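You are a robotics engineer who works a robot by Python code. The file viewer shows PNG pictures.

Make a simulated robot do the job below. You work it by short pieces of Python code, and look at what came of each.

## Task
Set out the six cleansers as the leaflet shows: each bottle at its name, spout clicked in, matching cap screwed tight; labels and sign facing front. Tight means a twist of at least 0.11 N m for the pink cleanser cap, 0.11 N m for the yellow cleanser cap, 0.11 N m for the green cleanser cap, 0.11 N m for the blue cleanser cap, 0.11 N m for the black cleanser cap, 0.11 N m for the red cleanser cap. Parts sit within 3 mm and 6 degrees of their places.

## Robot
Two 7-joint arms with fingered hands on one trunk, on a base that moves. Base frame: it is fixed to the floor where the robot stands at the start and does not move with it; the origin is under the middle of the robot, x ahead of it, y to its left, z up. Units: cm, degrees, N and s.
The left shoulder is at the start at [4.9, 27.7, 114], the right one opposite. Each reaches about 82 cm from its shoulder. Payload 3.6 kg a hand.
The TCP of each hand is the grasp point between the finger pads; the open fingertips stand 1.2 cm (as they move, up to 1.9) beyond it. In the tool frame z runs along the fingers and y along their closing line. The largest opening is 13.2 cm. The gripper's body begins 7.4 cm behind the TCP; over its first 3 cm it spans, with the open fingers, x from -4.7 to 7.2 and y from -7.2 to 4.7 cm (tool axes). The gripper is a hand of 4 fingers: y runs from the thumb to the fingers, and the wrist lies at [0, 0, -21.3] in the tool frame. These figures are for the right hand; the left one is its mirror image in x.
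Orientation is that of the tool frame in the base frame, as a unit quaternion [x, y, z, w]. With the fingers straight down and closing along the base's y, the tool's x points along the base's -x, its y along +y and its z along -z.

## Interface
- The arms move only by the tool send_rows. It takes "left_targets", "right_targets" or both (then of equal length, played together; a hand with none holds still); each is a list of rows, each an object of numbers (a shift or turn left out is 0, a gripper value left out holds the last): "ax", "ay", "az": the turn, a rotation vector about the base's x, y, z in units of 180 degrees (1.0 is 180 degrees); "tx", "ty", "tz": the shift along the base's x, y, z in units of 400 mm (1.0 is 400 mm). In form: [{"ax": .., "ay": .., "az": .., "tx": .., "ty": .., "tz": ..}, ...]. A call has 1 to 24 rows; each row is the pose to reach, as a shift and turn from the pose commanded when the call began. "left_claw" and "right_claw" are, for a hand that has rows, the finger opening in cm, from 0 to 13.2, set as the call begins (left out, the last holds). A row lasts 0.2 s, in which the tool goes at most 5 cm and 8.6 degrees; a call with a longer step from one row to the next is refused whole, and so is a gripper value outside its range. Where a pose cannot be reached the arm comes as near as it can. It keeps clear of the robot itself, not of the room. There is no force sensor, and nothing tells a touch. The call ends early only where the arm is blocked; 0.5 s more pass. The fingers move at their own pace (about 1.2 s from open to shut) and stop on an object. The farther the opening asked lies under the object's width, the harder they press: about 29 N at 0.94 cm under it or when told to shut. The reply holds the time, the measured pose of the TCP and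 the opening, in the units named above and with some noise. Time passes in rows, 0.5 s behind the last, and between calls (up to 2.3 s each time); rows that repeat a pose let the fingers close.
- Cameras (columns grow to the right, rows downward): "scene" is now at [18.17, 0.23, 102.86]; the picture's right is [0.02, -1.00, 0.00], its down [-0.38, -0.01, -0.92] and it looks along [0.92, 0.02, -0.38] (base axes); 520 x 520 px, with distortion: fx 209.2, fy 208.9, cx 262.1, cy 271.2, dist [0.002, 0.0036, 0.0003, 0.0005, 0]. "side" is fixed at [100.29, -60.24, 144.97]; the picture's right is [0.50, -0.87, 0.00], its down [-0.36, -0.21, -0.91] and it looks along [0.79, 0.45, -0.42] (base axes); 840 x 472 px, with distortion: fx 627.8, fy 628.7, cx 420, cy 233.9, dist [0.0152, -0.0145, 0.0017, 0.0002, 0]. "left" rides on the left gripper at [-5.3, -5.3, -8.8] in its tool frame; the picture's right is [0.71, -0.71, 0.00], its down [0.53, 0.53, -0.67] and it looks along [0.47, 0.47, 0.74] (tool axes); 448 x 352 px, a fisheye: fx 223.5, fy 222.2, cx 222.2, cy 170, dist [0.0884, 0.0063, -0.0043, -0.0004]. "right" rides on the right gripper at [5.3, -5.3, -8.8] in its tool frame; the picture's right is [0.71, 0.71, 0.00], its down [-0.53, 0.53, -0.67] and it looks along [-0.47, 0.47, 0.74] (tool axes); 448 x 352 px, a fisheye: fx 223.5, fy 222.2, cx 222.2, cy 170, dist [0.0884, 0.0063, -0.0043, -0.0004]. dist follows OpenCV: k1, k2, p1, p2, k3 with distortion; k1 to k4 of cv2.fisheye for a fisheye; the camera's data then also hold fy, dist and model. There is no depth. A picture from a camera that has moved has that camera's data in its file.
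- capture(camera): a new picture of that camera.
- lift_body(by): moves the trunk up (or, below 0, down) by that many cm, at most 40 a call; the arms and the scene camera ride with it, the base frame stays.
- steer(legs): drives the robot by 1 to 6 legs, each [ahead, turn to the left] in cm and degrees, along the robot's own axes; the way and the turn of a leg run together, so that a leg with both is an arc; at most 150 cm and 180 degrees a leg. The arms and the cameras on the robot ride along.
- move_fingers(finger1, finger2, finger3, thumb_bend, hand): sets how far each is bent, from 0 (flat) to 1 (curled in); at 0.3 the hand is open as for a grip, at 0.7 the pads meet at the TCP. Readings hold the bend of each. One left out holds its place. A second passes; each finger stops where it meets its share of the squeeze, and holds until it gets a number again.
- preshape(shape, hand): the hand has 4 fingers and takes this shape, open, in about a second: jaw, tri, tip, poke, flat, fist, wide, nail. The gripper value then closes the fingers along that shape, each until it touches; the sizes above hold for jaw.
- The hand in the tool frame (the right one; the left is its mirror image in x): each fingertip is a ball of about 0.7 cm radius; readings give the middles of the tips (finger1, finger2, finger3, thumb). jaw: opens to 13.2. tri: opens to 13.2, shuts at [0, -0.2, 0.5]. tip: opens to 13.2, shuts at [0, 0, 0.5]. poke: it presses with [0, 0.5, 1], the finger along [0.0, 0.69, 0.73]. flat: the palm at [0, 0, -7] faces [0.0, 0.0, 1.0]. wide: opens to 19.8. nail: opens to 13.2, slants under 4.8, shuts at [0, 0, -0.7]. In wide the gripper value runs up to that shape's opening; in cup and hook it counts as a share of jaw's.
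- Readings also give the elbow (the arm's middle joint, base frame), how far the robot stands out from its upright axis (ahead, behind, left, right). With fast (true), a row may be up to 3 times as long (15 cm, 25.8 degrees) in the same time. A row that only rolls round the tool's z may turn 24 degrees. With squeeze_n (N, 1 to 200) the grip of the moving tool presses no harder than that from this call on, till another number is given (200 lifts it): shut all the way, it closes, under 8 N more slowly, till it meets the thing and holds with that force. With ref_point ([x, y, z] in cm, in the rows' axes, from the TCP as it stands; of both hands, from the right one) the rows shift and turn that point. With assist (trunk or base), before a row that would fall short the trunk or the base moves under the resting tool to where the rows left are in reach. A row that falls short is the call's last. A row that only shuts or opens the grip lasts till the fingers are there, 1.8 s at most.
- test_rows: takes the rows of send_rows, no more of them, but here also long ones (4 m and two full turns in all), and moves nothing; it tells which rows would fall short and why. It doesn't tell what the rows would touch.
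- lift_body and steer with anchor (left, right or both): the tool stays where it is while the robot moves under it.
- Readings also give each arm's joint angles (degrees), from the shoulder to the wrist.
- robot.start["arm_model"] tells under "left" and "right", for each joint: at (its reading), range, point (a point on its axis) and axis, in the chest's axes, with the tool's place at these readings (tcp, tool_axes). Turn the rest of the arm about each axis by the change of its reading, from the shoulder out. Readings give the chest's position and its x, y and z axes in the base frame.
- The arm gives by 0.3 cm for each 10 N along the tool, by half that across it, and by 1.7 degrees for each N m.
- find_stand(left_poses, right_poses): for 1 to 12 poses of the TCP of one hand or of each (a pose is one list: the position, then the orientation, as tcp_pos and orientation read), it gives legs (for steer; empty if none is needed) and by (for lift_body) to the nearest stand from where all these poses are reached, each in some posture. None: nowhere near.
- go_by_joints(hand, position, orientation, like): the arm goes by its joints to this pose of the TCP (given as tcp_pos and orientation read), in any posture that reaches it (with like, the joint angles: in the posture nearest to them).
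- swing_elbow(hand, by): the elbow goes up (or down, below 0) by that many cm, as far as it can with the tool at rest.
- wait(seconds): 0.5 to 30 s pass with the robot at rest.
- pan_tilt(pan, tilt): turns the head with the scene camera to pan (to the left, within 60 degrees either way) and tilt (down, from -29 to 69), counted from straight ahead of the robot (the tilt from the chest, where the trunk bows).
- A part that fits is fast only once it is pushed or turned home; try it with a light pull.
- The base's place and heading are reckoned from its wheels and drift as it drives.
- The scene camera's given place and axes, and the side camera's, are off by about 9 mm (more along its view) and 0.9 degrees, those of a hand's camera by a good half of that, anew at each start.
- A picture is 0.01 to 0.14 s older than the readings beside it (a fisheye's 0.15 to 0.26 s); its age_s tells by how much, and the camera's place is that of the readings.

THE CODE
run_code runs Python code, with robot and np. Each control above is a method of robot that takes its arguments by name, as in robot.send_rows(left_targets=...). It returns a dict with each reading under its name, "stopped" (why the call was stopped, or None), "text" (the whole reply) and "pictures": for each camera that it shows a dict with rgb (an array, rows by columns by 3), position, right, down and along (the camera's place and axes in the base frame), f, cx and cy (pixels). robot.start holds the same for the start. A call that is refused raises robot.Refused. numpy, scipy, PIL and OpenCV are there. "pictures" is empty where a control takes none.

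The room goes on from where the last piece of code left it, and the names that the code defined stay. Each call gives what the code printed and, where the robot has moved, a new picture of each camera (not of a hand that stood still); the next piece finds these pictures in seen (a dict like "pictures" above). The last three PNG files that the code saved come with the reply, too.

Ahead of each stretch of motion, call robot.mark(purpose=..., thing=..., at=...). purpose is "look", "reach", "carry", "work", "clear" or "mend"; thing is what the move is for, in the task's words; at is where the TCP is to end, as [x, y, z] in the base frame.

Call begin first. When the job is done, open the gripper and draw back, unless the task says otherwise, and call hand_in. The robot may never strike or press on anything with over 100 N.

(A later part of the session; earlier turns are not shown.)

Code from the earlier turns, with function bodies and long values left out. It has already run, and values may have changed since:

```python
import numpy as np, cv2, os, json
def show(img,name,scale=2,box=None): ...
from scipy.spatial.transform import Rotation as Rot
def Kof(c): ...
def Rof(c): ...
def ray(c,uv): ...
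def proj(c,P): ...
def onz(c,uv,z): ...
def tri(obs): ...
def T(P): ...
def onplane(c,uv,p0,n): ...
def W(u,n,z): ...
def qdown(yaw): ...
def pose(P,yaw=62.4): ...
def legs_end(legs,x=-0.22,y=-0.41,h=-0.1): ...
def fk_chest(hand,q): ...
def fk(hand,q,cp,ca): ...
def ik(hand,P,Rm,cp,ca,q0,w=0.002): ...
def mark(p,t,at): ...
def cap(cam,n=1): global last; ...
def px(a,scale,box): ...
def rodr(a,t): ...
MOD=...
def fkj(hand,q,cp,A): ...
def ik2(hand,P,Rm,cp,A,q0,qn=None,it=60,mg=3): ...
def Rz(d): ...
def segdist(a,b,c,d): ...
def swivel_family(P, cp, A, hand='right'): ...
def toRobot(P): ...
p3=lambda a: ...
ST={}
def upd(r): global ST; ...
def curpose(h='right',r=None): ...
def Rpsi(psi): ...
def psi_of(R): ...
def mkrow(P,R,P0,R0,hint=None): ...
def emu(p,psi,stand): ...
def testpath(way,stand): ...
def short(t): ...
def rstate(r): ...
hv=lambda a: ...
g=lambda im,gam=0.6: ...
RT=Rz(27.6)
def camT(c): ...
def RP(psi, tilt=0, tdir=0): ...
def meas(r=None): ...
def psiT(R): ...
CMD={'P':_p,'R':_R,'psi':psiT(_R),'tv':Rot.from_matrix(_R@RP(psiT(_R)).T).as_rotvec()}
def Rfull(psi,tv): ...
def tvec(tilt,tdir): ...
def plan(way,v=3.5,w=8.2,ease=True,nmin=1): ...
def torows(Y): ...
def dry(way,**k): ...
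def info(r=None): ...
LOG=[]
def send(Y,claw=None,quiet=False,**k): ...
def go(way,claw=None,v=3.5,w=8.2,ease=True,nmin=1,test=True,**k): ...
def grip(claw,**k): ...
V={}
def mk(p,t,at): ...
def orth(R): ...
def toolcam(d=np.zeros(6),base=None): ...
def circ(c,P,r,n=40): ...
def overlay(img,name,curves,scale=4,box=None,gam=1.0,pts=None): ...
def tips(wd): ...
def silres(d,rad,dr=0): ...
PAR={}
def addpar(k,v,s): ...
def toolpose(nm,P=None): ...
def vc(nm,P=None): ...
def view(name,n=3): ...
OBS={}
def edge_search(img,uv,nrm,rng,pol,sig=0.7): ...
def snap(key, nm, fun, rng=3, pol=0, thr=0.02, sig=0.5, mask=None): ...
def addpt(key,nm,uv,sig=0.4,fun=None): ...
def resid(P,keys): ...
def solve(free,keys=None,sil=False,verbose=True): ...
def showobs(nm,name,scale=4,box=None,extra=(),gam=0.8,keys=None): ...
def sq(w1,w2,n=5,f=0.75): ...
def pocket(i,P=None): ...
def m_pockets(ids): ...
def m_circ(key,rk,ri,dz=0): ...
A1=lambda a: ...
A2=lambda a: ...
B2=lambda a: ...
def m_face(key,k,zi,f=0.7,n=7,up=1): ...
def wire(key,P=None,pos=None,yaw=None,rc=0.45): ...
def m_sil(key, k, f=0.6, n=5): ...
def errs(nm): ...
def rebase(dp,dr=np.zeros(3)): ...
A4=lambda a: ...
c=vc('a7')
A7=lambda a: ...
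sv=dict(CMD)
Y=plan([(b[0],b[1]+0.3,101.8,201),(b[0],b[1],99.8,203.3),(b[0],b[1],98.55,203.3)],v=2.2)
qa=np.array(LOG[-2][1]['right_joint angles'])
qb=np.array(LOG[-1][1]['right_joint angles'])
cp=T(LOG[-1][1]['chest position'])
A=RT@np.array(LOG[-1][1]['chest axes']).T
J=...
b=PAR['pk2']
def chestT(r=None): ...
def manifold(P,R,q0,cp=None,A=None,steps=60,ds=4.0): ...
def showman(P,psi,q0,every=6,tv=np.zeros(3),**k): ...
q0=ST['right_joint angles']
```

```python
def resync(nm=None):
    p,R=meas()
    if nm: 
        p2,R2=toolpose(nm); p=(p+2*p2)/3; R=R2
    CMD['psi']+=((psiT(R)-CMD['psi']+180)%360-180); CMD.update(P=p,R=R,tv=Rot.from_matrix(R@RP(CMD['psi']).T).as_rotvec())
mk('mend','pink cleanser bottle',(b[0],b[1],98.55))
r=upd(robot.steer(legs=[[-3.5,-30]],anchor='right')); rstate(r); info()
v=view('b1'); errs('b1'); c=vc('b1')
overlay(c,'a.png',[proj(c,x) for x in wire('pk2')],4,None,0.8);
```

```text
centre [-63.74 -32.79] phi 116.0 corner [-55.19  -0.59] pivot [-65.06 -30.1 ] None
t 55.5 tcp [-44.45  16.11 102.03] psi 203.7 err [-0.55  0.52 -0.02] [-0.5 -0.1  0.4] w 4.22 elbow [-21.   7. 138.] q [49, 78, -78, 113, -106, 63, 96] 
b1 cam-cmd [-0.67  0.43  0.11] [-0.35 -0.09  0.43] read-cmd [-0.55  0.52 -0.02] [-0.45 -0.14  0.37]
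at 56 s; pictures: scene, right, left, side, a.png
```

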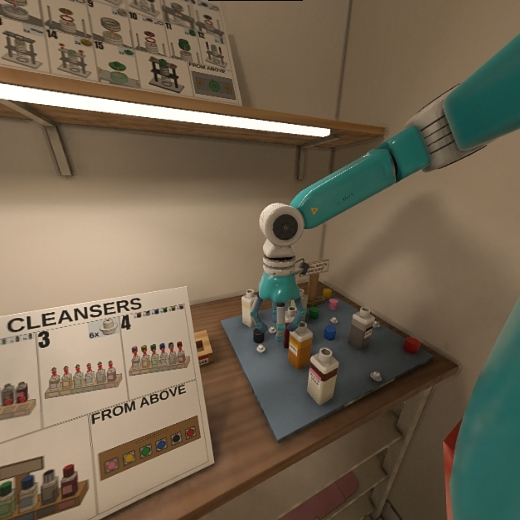

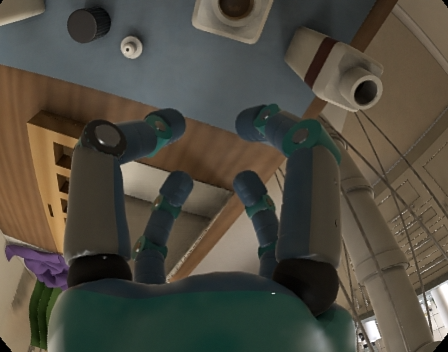

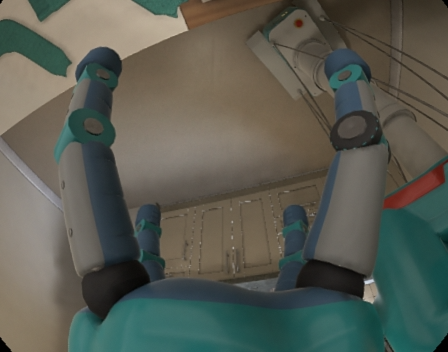

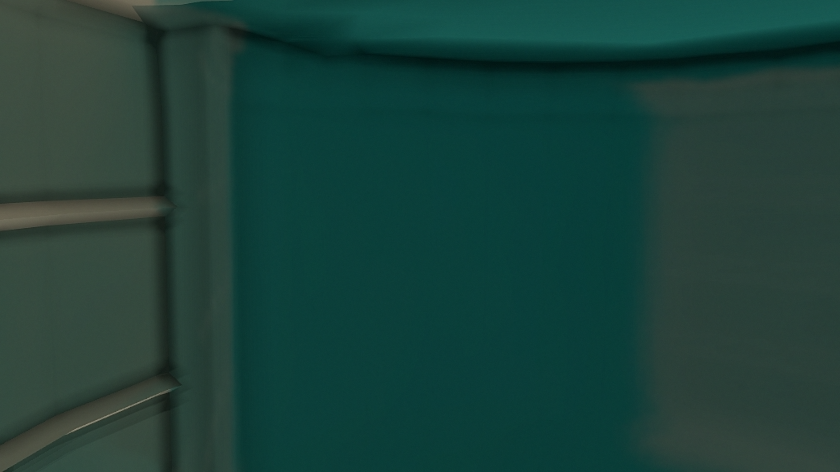

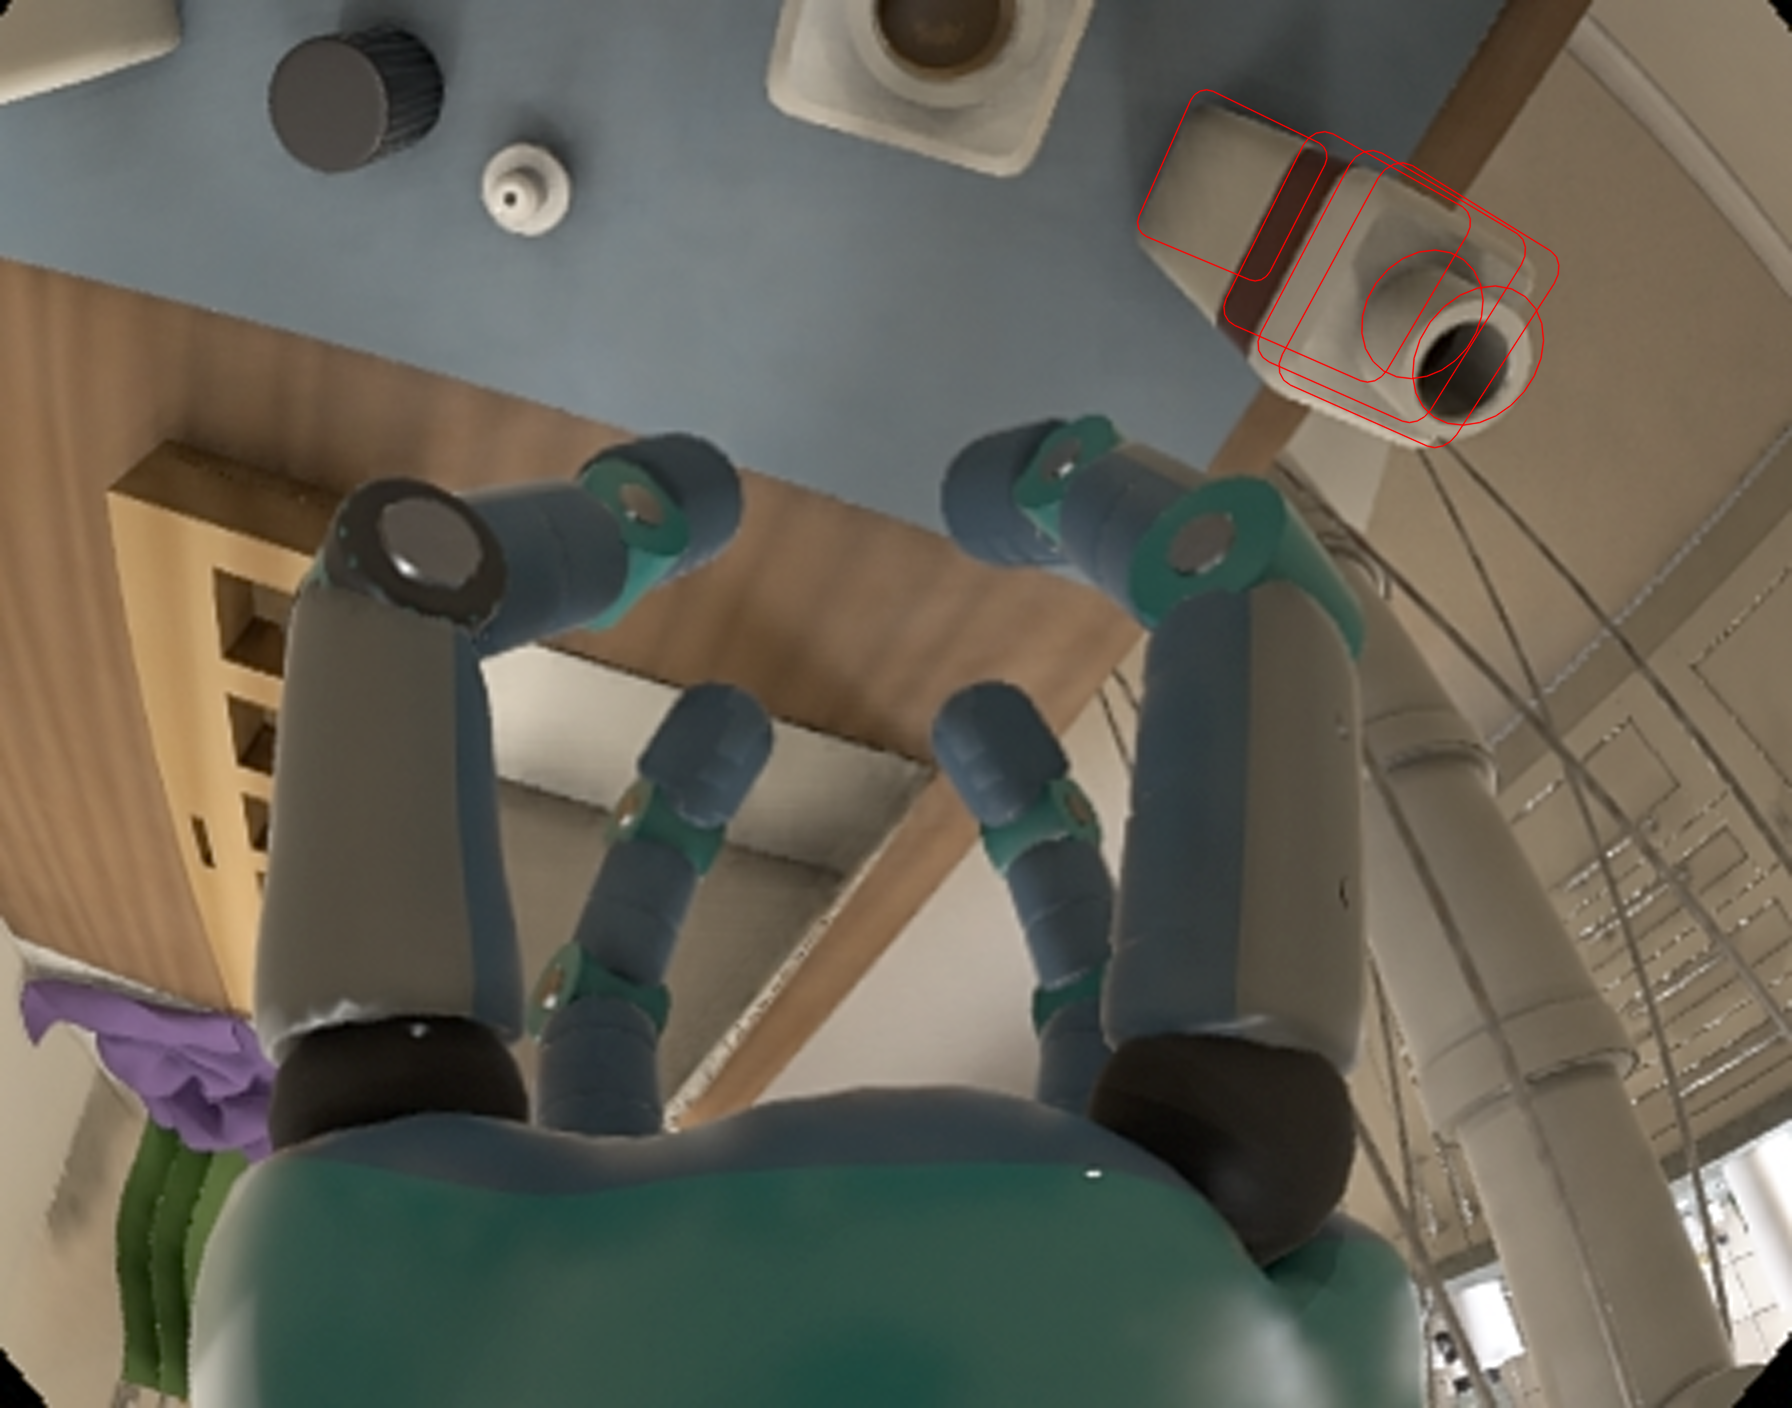

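```python
resync('b1')
def fingermask(nm):
    # rough image mask of the fingers, from a capsule model in the tool frame
    tc=toolcam(PAR['mount']); wd=V[nm]['st']['right_width']; r=wd/2+0.7; m=np.zeros((352,448),np.uint8)
    kn=np.interp(r,[0.7,2.8,5,7.3],[5.2,5.9,6.3,6.3]); dj=np.interp(r,[0.7,2.8,5,7.3],[2.4,4.1,5.8,7.0])
    for o in ([1,0],[0,1],[-1,0],[0,-1]):
        ch=np.array([[r,.5],[dj,-1.2],[kn,-3.5],[3.6,-7.4]])
        for a,b_ in zip(ch[:-1],ch[1:]):
            for t in np.linspace(0,1,8):
                x=a+(b_-a)*t; cv2.fillPoly(m,[circ(tc,np.array([o[0]*x[0],o[1]*x[0],x[1]]),0.98).round().astype(np.int32)],1)
    m[265:]=1; return m
def nofinger(nm):
    m=fingermask(nm); return lambda uv,X,O,c:m[np.clip(uv[:,1].round().astype(int),0,351),np.clip(uv[:,0].round().astype(int),0,447)]==0
def fitbottle(key,nm,pos,yaw,zs=0.05,pol=1,show_=True,fname='a.png',rng0=5,scale=6):
    addpar(key,pos,[2,2,zs]); addpar(key+'_y',[yaw],15); nf=nofinger(nm)
    for it in range(4):
        for k in [k for k in OBS if k[0]==nm and k[1].startswith(key+'.')]: del OBS[k]
        rg=[rng0,3,2,1.5][it]; c=vc(nm)
        snap(key+'.i',nm,m_circ(key,'neck',0),rg,+1,thr=0.03,mask=nf)
        if it>0:
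            d=c['position']-PAR[key]
            for k in range(4):
                a=np.radians(PAR[key+'_y'][0]+90*k); dist=d[0]*np.cos(a)+d[1]*np.sin(a)-2.1
                if dist>2: snap(key+'.b%d'%k,nm,m_face(key,k,1,0.6),[0,3,2,1.5][it],pol,thr=.008,mask=nf)
                elif -5<dist<-0.3: snap(key+'.s%d'%k,nm,m_sil(key,k),[0,3,2,1.5][it],0,mask=nf,sig=0.8)
        solve([key]+([key+'_y'] if it else []),[k for k in OBS if k[0]==nm and k[1].startswith(key+'.')],verbose=it==3)
    if show_:
        c=vc(nm); uv=proj(c,PAR[key]-[0,0,4]); showobs(nm,fname,scale,(uv[0]-70,uv[1]-70,uv[0]+70,uv[1]+70),extra=[(proj(c,x),2) for x in wire(key)[2:5]],keys=[k[1] for k in OBS if k[1].startswith(key+'.')])
    return PAR[key].copy(),PAR[key+'_y'][0]
b,yw=fitbottle('pk3','b1',np.r_[onz(vc('b1'),px((1463,371),4,(0,0)),98.9)],186,show_=False)
go([(b[0],b[1],101.8,yw)],claw=5.6,v=2.0,w=5)
v=view('b2'); errs('b2')
b,yw=fitbottle('pk4','b2',b,yw)
```

```text
pk3 [-37.832, 8.37, 98.865] +- [0.01, 0.03, 0.04]
  pk3_y [186.104] +- [0.92]
  rms {'b1/pk3.i': (24, 0.4), 'b1/pk3.s0': (1, 0.0), 'b1/pk3.s2': (5, 0.89), 'b1/pk3.b3': (7, 0.22)}
t 57.4 tcp [-37.76   8.45 101.86] psi 185.9 err [0.07 0.08 0.06] [-0.1 -0.1 -0.2] w 5.65 elbow [-16.   2. 141.] q [37, 92, -78, 128, -116, 55, 119] 
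b2 cam-cmd [ 0.12  0.1  -0.05] [-0.05 -0.14 -0.12] read-cmd [0.07 0.08 0.06] [-0.13 -0.1  -0.25]
  pk4 [-37.608, 8.448, 98.854] +- [0.02, 0.01, 0.04]
  pk4_y [187.022] +- [0.75]
  rms {'b2/pk4.i': (24, 0.44), 'b2/pk4.s1': (2, 0.1), 'b2/pk4.b2': (7, 0.08), 'b2/pk4.s3': (5, 0.19)}
at 57 s; pictures: scene, right, side, a.png
```

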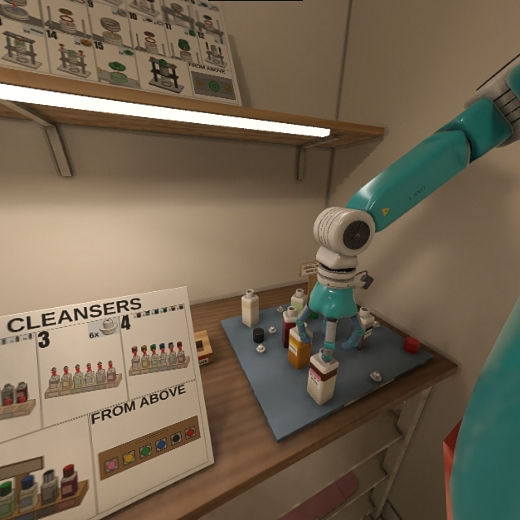

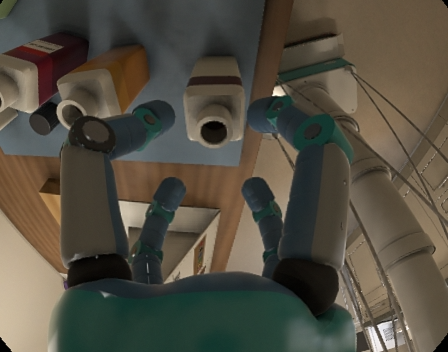

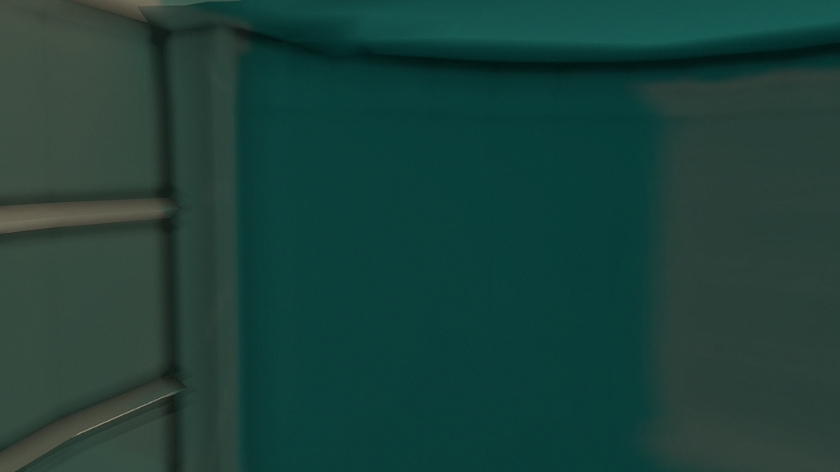

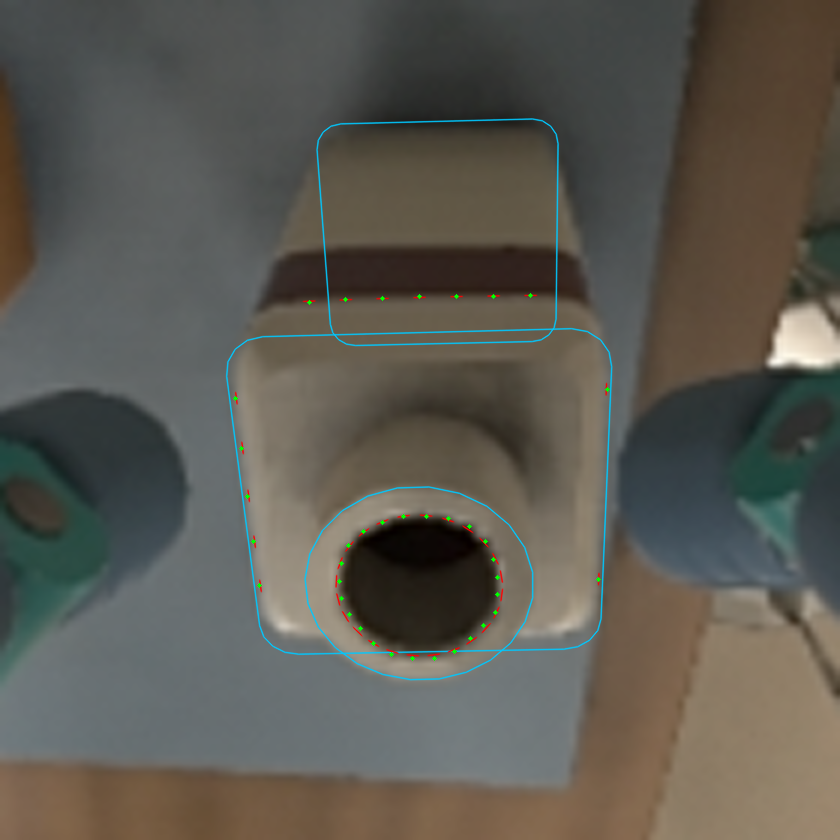

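```python
p,R=toolpose('b2'); off=(p-CMD['P'])*0.7
go([(b[0]-off[0],b[1]-off[1],98.5,yw)],v=0.7)
v=view('b3'); errs('b3')
b2_,yw2=fitbottle('pk5','b3',b,yw,zs=0.3)
p,R=toolpose('b3'); print('neck in tool',R.T@(b2_-p))
```

```text
t 59.1 tcp [-37.73   8.42  98.43] psi 187.1 err [-0.04  0.04 -0.07] [-0.2 -0.1  0.1] w 5.65 elbow [-16.   2. 138.] q [34, 87, -79, 124, -119, 53, 119] 
b3 cam-cmd [ 0.04  0.07 -0.08] [-0.26 -0.09  0.04] read-cmd [-0.04  0.04 -0.07] [-0.24 -0.09  0.07]
  pk5 [-37.726, 8.441, 98.706] +- [0.03, 0.01, 0.04]
  pk5_y [186.546] +- [0.79]
  rms {'b3/pk5.i': (24, 0.65), 'b3/pk5.s1': (3, 1.13), 'b3/pk5.b2': (7, 0.17), 'b3/pk5.s3': (4, 0.27)}
neck in tool [-0.05  0.05 -0.28]
at 59 s; pictures: scene, right, side, a.png
```

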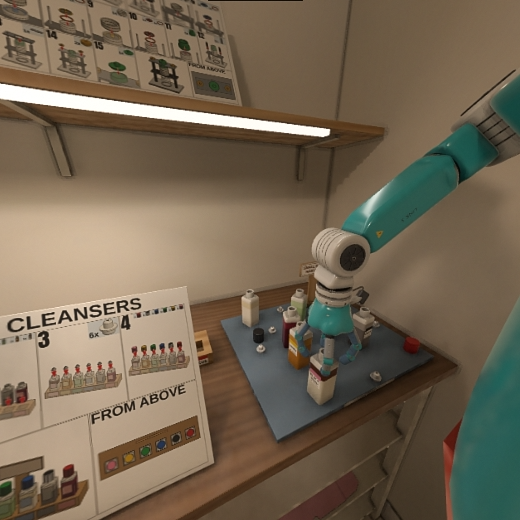

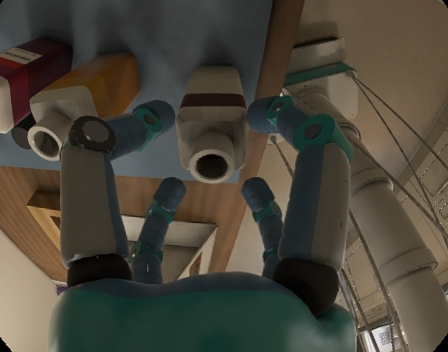

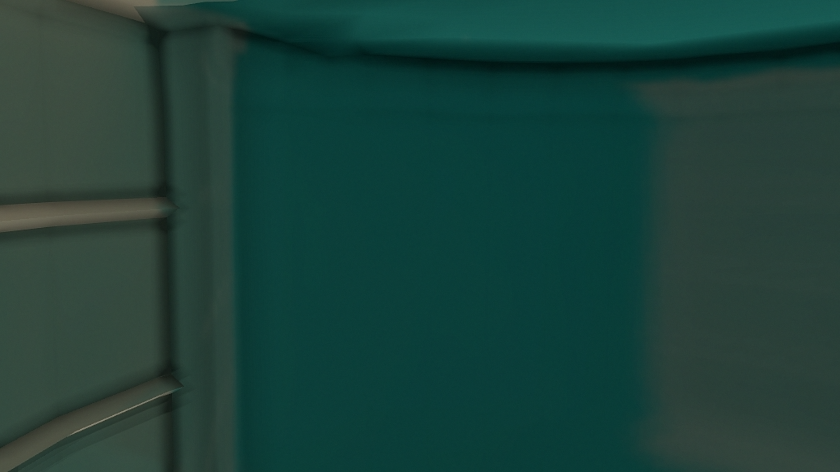

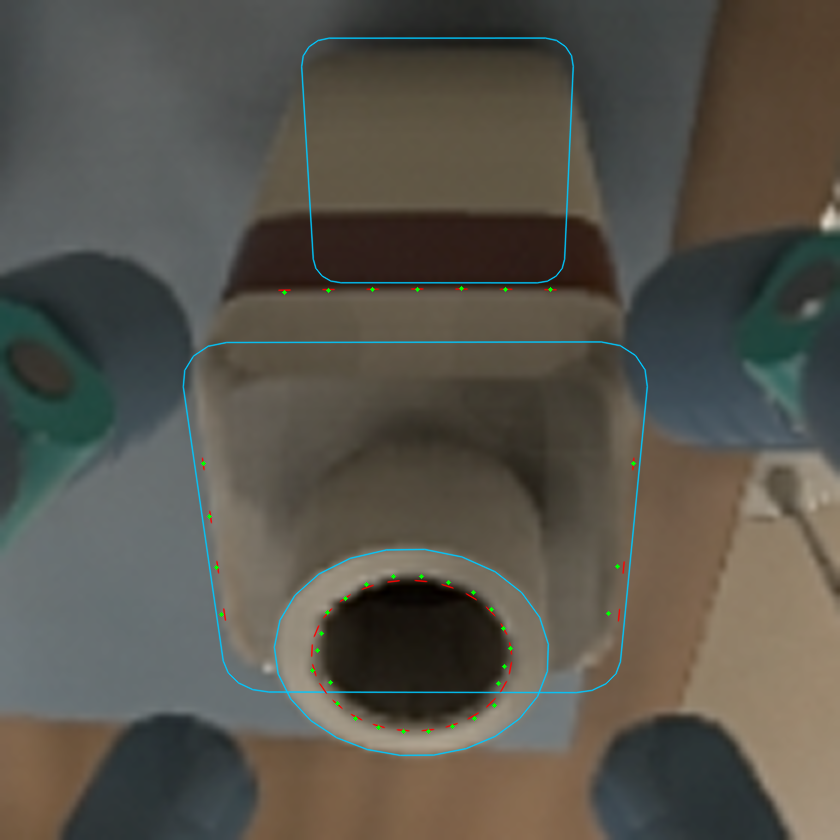

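```python
grip(0,squeeze_n=20); print(ST['right_fingertips'],ST['right_bend'])
v=view('b4'); errs('b4')
b2_,yw2=fitbottle('pk5','b4',b2_,yw2,zs=0.3)
p,R=toolpose('b4'); print('neck in tool',R.T@(b2_-p))
```

```text
t 60.8 tcp [-37.58   8.54  98.41] psi 187.0 err [ 0.11  0.16 -0.09] [-0.1 -0.1 -0. ] w 3.15 elbow [-16.   2. 138.] q [34, 88, -78, 124, -119, 53, 119] 
[[2.56, -0.03, 0.44], [-0.04, 1.79, 0.44], [-2.44, 0.0, 0.5], [-0.03, -2.23, 0.49]] [0.58, 0.63, 0.59, 0.61]
b4 cam-cmd [0.01 0.06 0.03] [-0.18 -0.11 -0.06] read-cmd [ 0.11  0.16 -0.09] [-0.12 -0.1  -0.02]
  pk5 [-37.679, 8.426, 98.974] +- [0.03, 0.01, 0.05]
  pk5_y [186.94] +- [0.78]
  rms {'b4/pk5.i': (15, 0.45), 'b4/pk5.s1': (1, 0.5), 'b4/pk5.b2': (7, 0.09), 'b4/pk5.s3': (2, 1.15)}
neck in tool [ 0.01  0.01 -0.45]
at 61 s; pictures: scene, right, side, a.png
```

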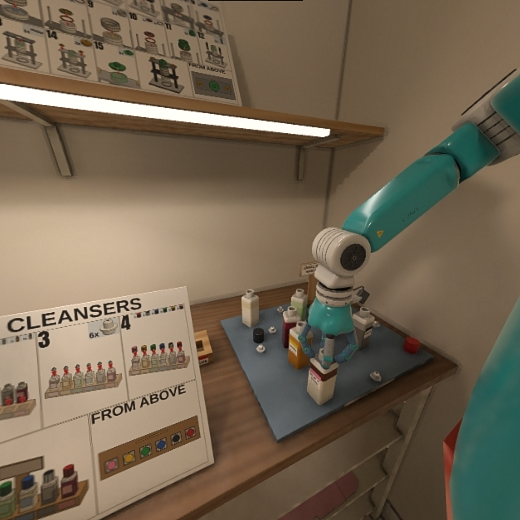

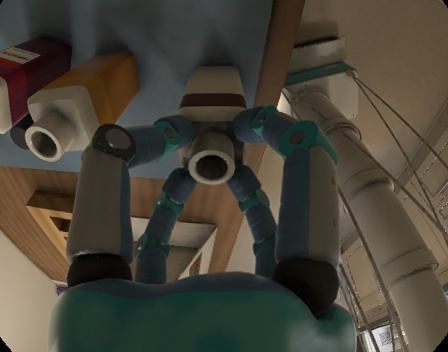

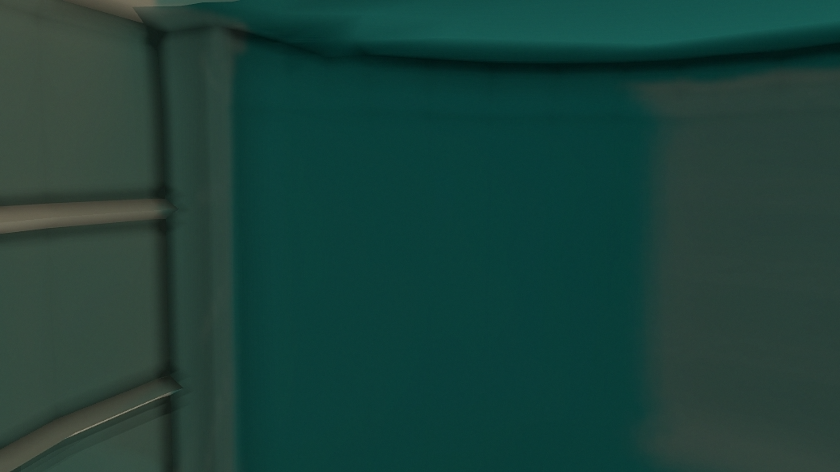

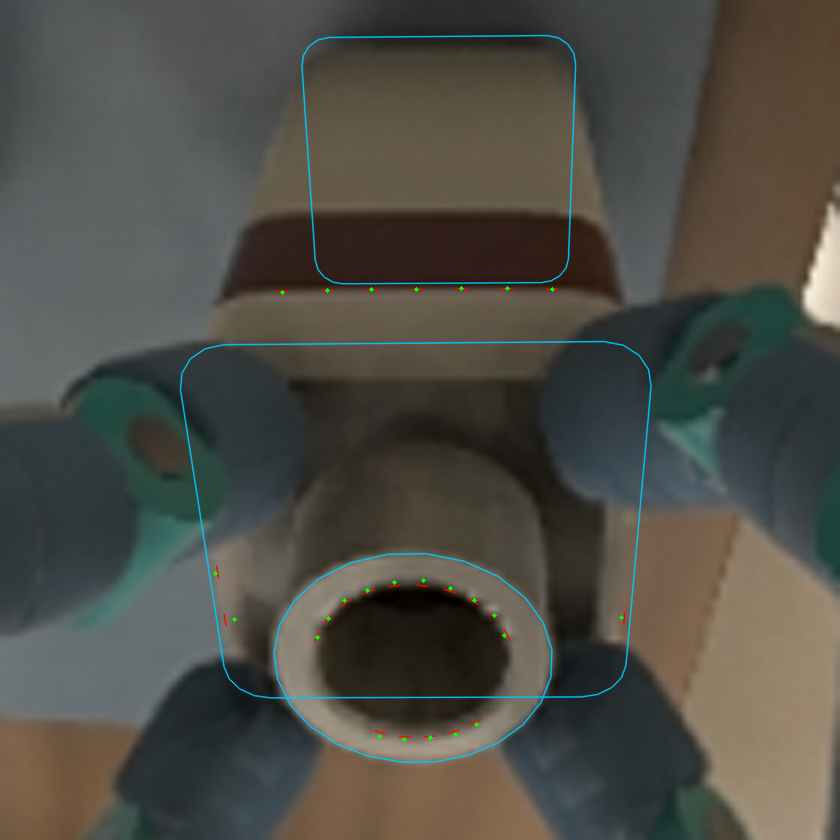

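```python
P=CMD['P']; go([(P[0],P[1],P[2]+0.3)],claw=0,nmin=3,test=False); print(ST['right_fingertips'],ST['right_bend'])
v=view('b5'); errs('b5')
b2_,yw2=fitbottle('pk5','b5',b2_,yw2,zs=0.3)
p,R=toolpose('b5'); print('neck in tool',R.T@(b2_-p))
```

```text
t 61.9 tcp [-37.58   8.36  98.59] psi 187.0 err [ 0.11 -0.02 -0.21] [-0.2 -0.1 -0. ] w 2.8 elbow [-16.   2. 139.] q [34, 88, -78, 124, -119, 53, 119] 
[[1.56, -0.05, 0.2], [-0.08, 1.21, 0.31], [-1.5, -0.01, 0.18], [0.06, -1.82, 0.39]] [0.66, 0.68, 0.67, 0.62]
b5 cam-cmd [ 0.19  0.14 -0.1 ] [-0.2  -0.07 -0.02] read-cmd [ 0.11 -0.02 -0.21] [-0.24 -0.09 -0.02]
  pk5 [-37.551, 8.698, 98.84] +- [0.04, 0.01, 0.06]
  pk5_y [185.194] +- [0.82]
  rms {'b5/pk5.i': (13, 0.19), 'b5/pk5.b2': (7, 0.15), 'b5/pk5.s3': (1, 0.38)}
neck in tool [-0.15 -0.11 -0.14]
at 62 s; pictures: scene, right, side, a.png
```

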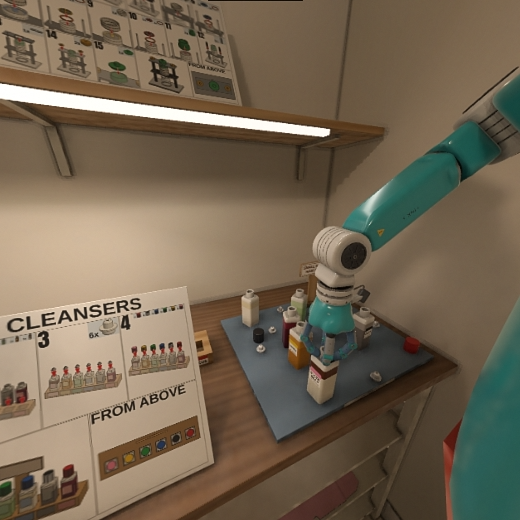

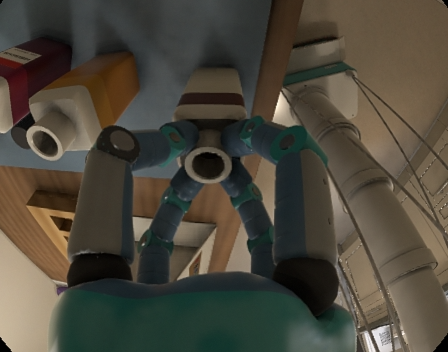

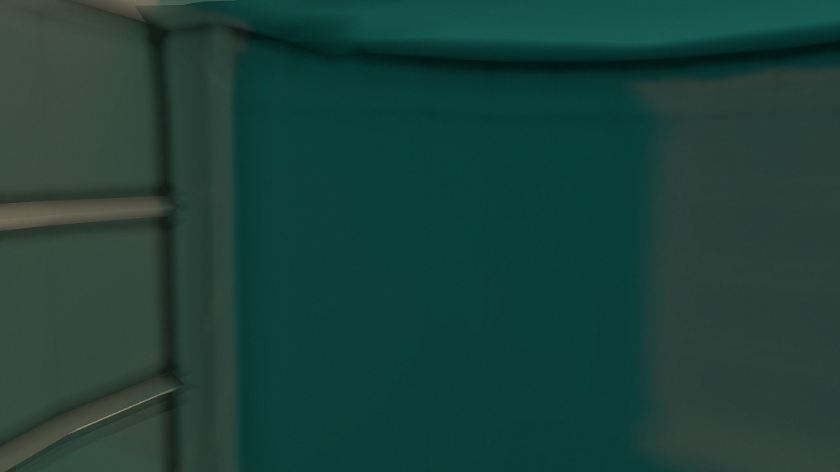

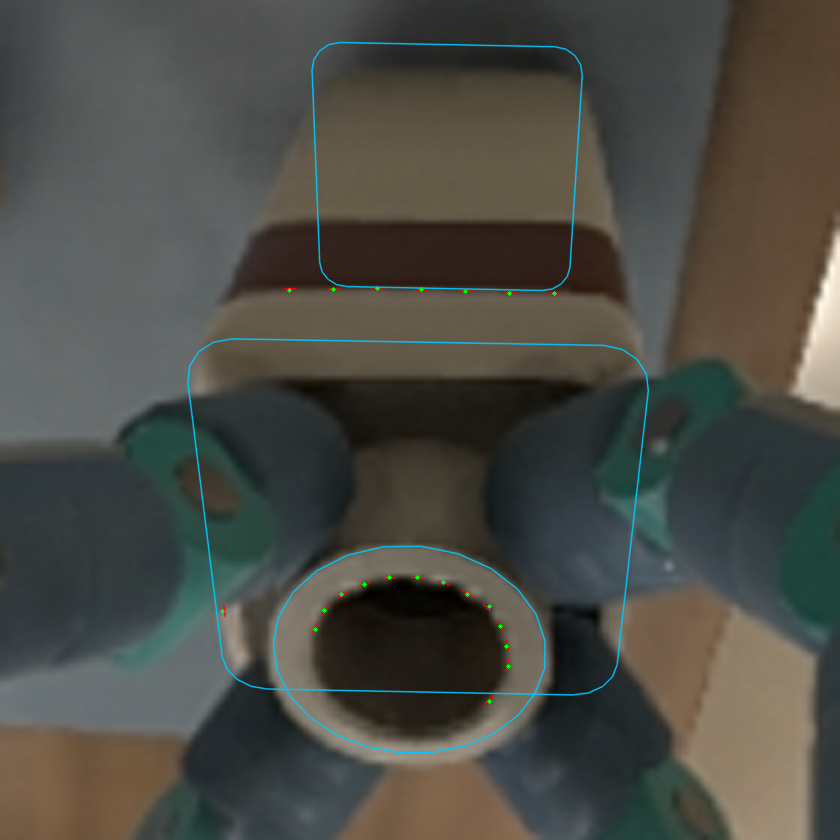

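```python
mk('carry','pink cleanser bottle',(-92.6,31.6,98.5))
P=CMD['P']
go([(P[0]-0.3,P[1],101.2,188),(-45,11,104,210),(-51,21,104.5,245),(-52,31,104.5,269.4)],v=2.6,w=7)
print(ST['right_fingertips'])
v=view('b6'); errs('b6'); show(g(v['rgb'],.75),'a.png',4)
```

```text
t 65.4 tcp [-51.85  31.   104.32] psi 269.4 err [ 0.15  0.   -0.18] [ 0.  0. -0.] w 2.83 elbow [-32.  12. 135.] q [62, 58, -77, 72, -93, 71, 9] 
[[1.56, -0.05, 0.2], [-0.08, 1.21, 0.31], [-1.5, -0.01, 0.18], [0.06, -1.82, 0.39]]
b6 cam-cmd [ 0.12 -0.21 -0.28] [-0.01 -0.02  0.15] read-cmd [ 0.15  0.   -0.18] [ 0.  0. -0.]
at 65 s; pictures: scene, right, side, a.png
```

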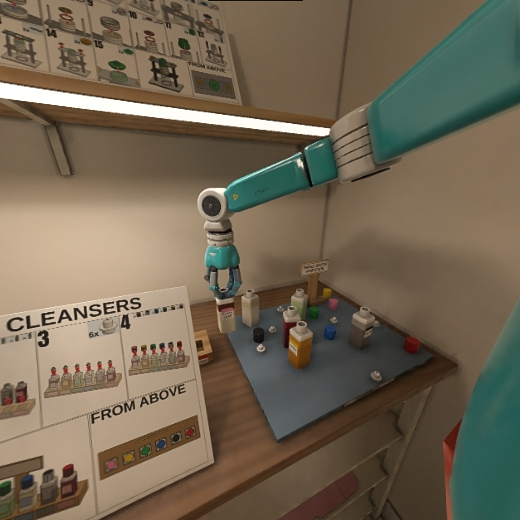

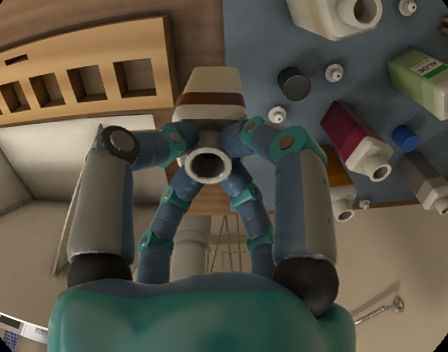

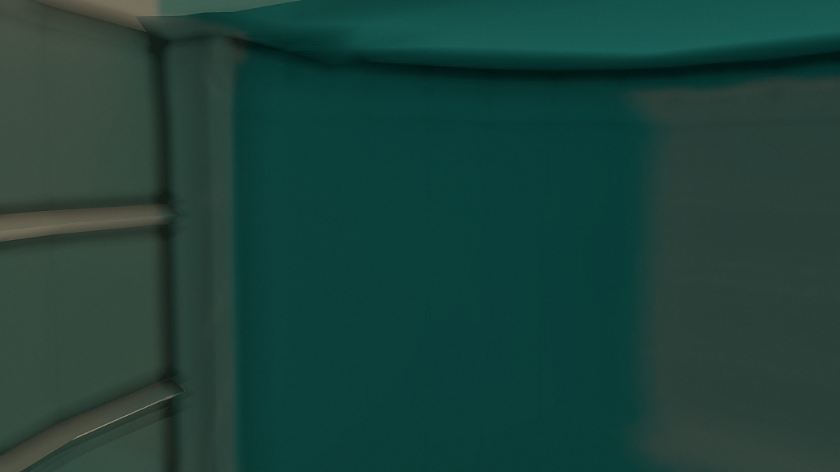

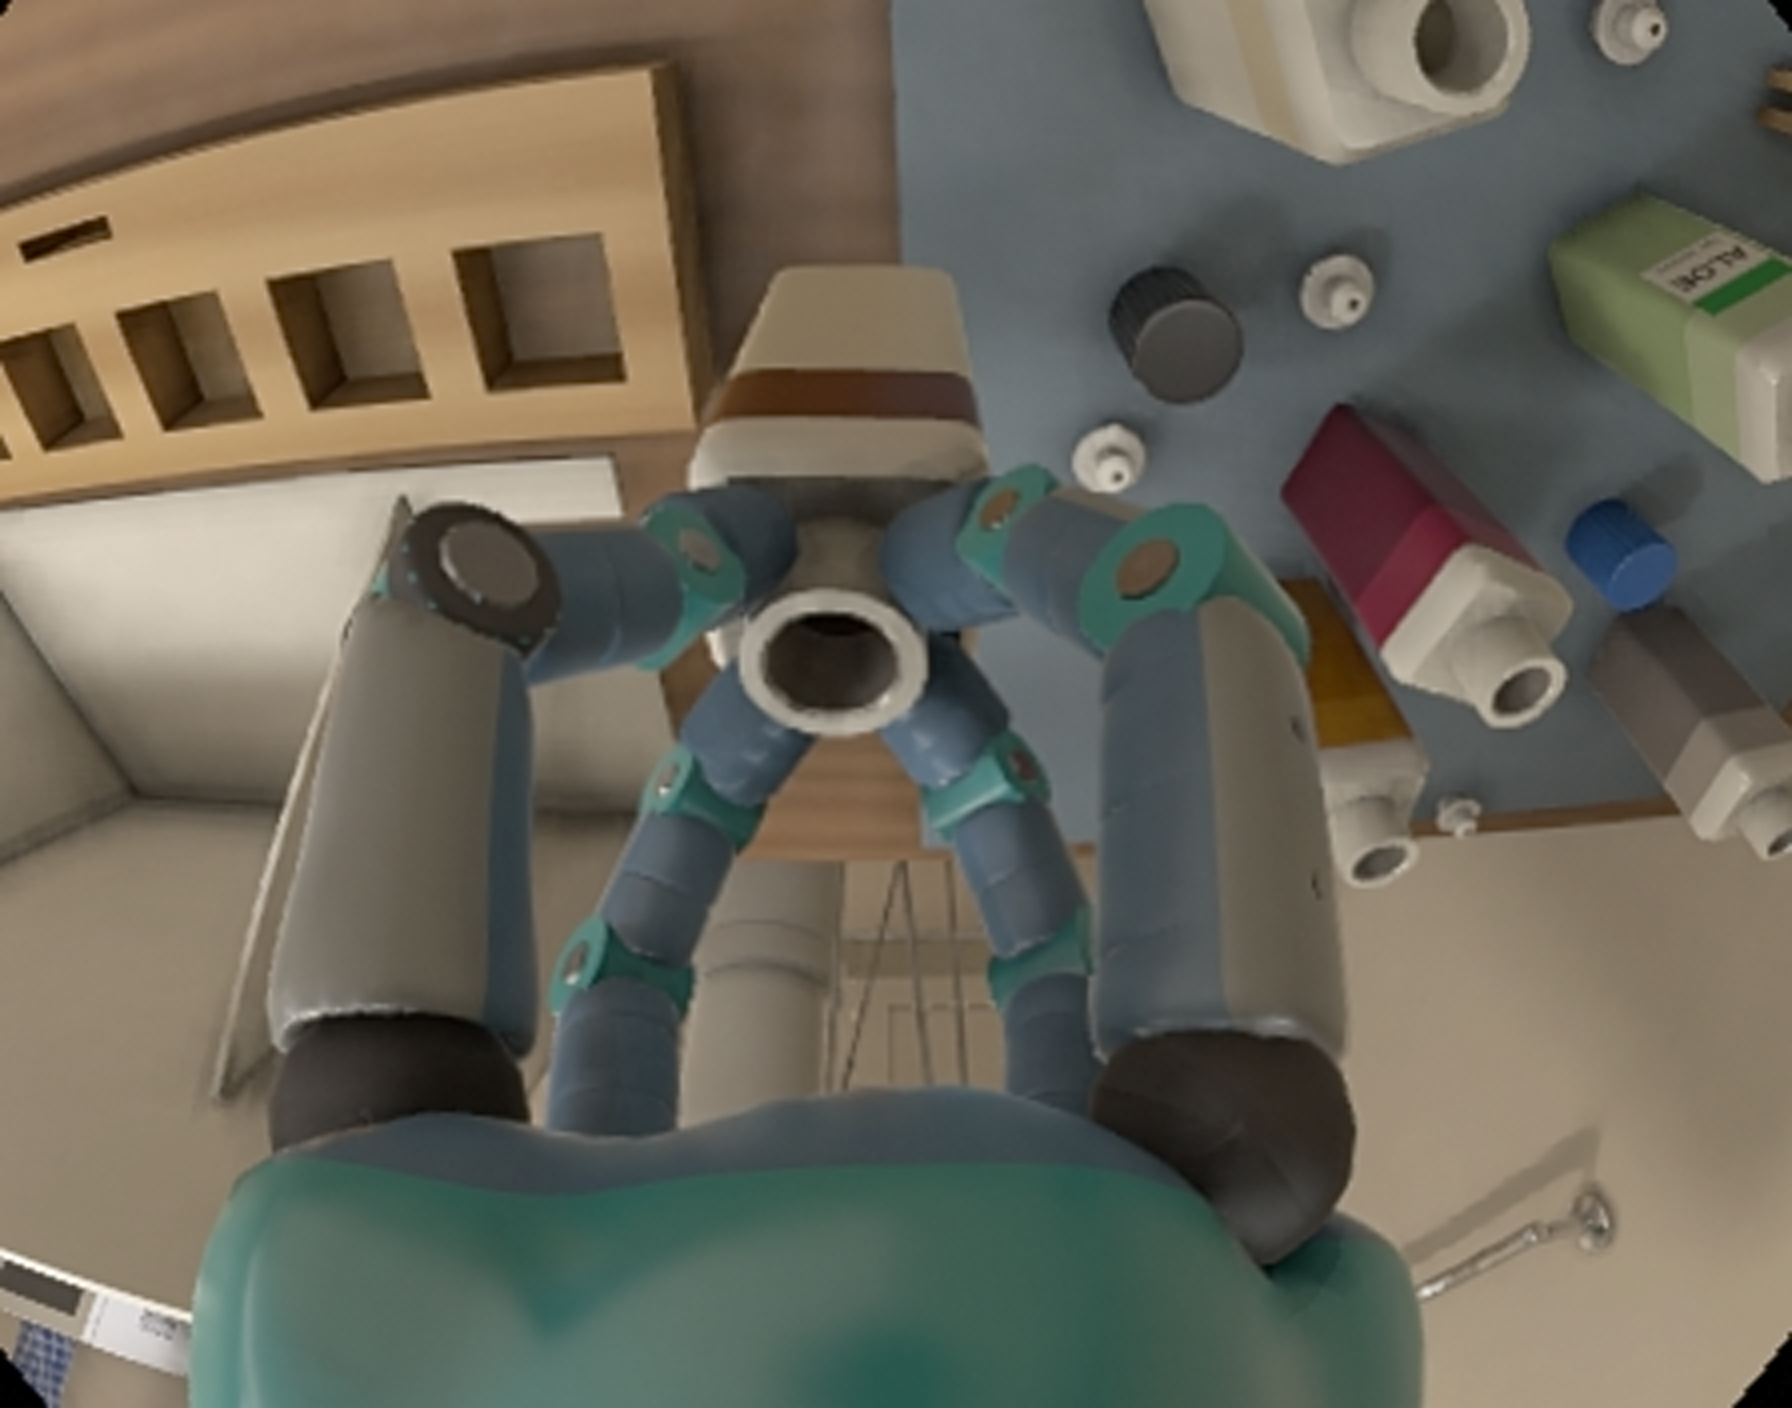

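```python
cM=camT(cap('scene',4))
r=upd(robot.steer(legs=[[0,29]],anchor='right')); rstate(r); info()
r=upd(robot.lift_body(by=-6,anchor='right')); info(); print(T(r['chest position']))
v=view('c1'); errs('c1'); resync('c1')
c=vc('c1'); overlay(c,'a.png',[proj(c,x) for x in [m_pockets(range(6))(PAR)[0]]],4,(0,0,448,200),0.8)
print(dry([(-62,31.3,104.3,269.4),(-92.6,31.6,103.5),(-92.6,31.6,98.3)]))
show(cM,'b.png',6,(180,250,440,440))
```

```text
centre [-62.39 -30.71] phi 145.3 corner [-70.7    1.56] pivot [-64.86 -29.  ] None
t 70.7 tcp [-52.23  31.08 104.4 ] psi 269.6 err [-0.23  0.08 -0.1 ] [0.  0.2 0.2] w 2.83 elbow [-34.  21. 146.] q [36, 104, -78, 109, -88, 45, 25] 
t 72.3 tcp [-52.22  31.05 104.4 ] psi 269.6 err [-0.22  0.05 -0.1 ] [0.1 0.2 0.2] w 2.83 elbow [-33.  19. 144.] q [39, 112, -76, 113, -82, 50, 21] 
[-62.48 -30.65 133.77]
c1 cam-cmd [-0.37  0.04 -0.15] [-0.05  0.22  0.15] read-cmd [-0.22  0.05 -0.1 ] [0.12 0.23 0.22]
every row is in reach
at 72 s; pictures: scene, right, left, side, a.png, b.png
```

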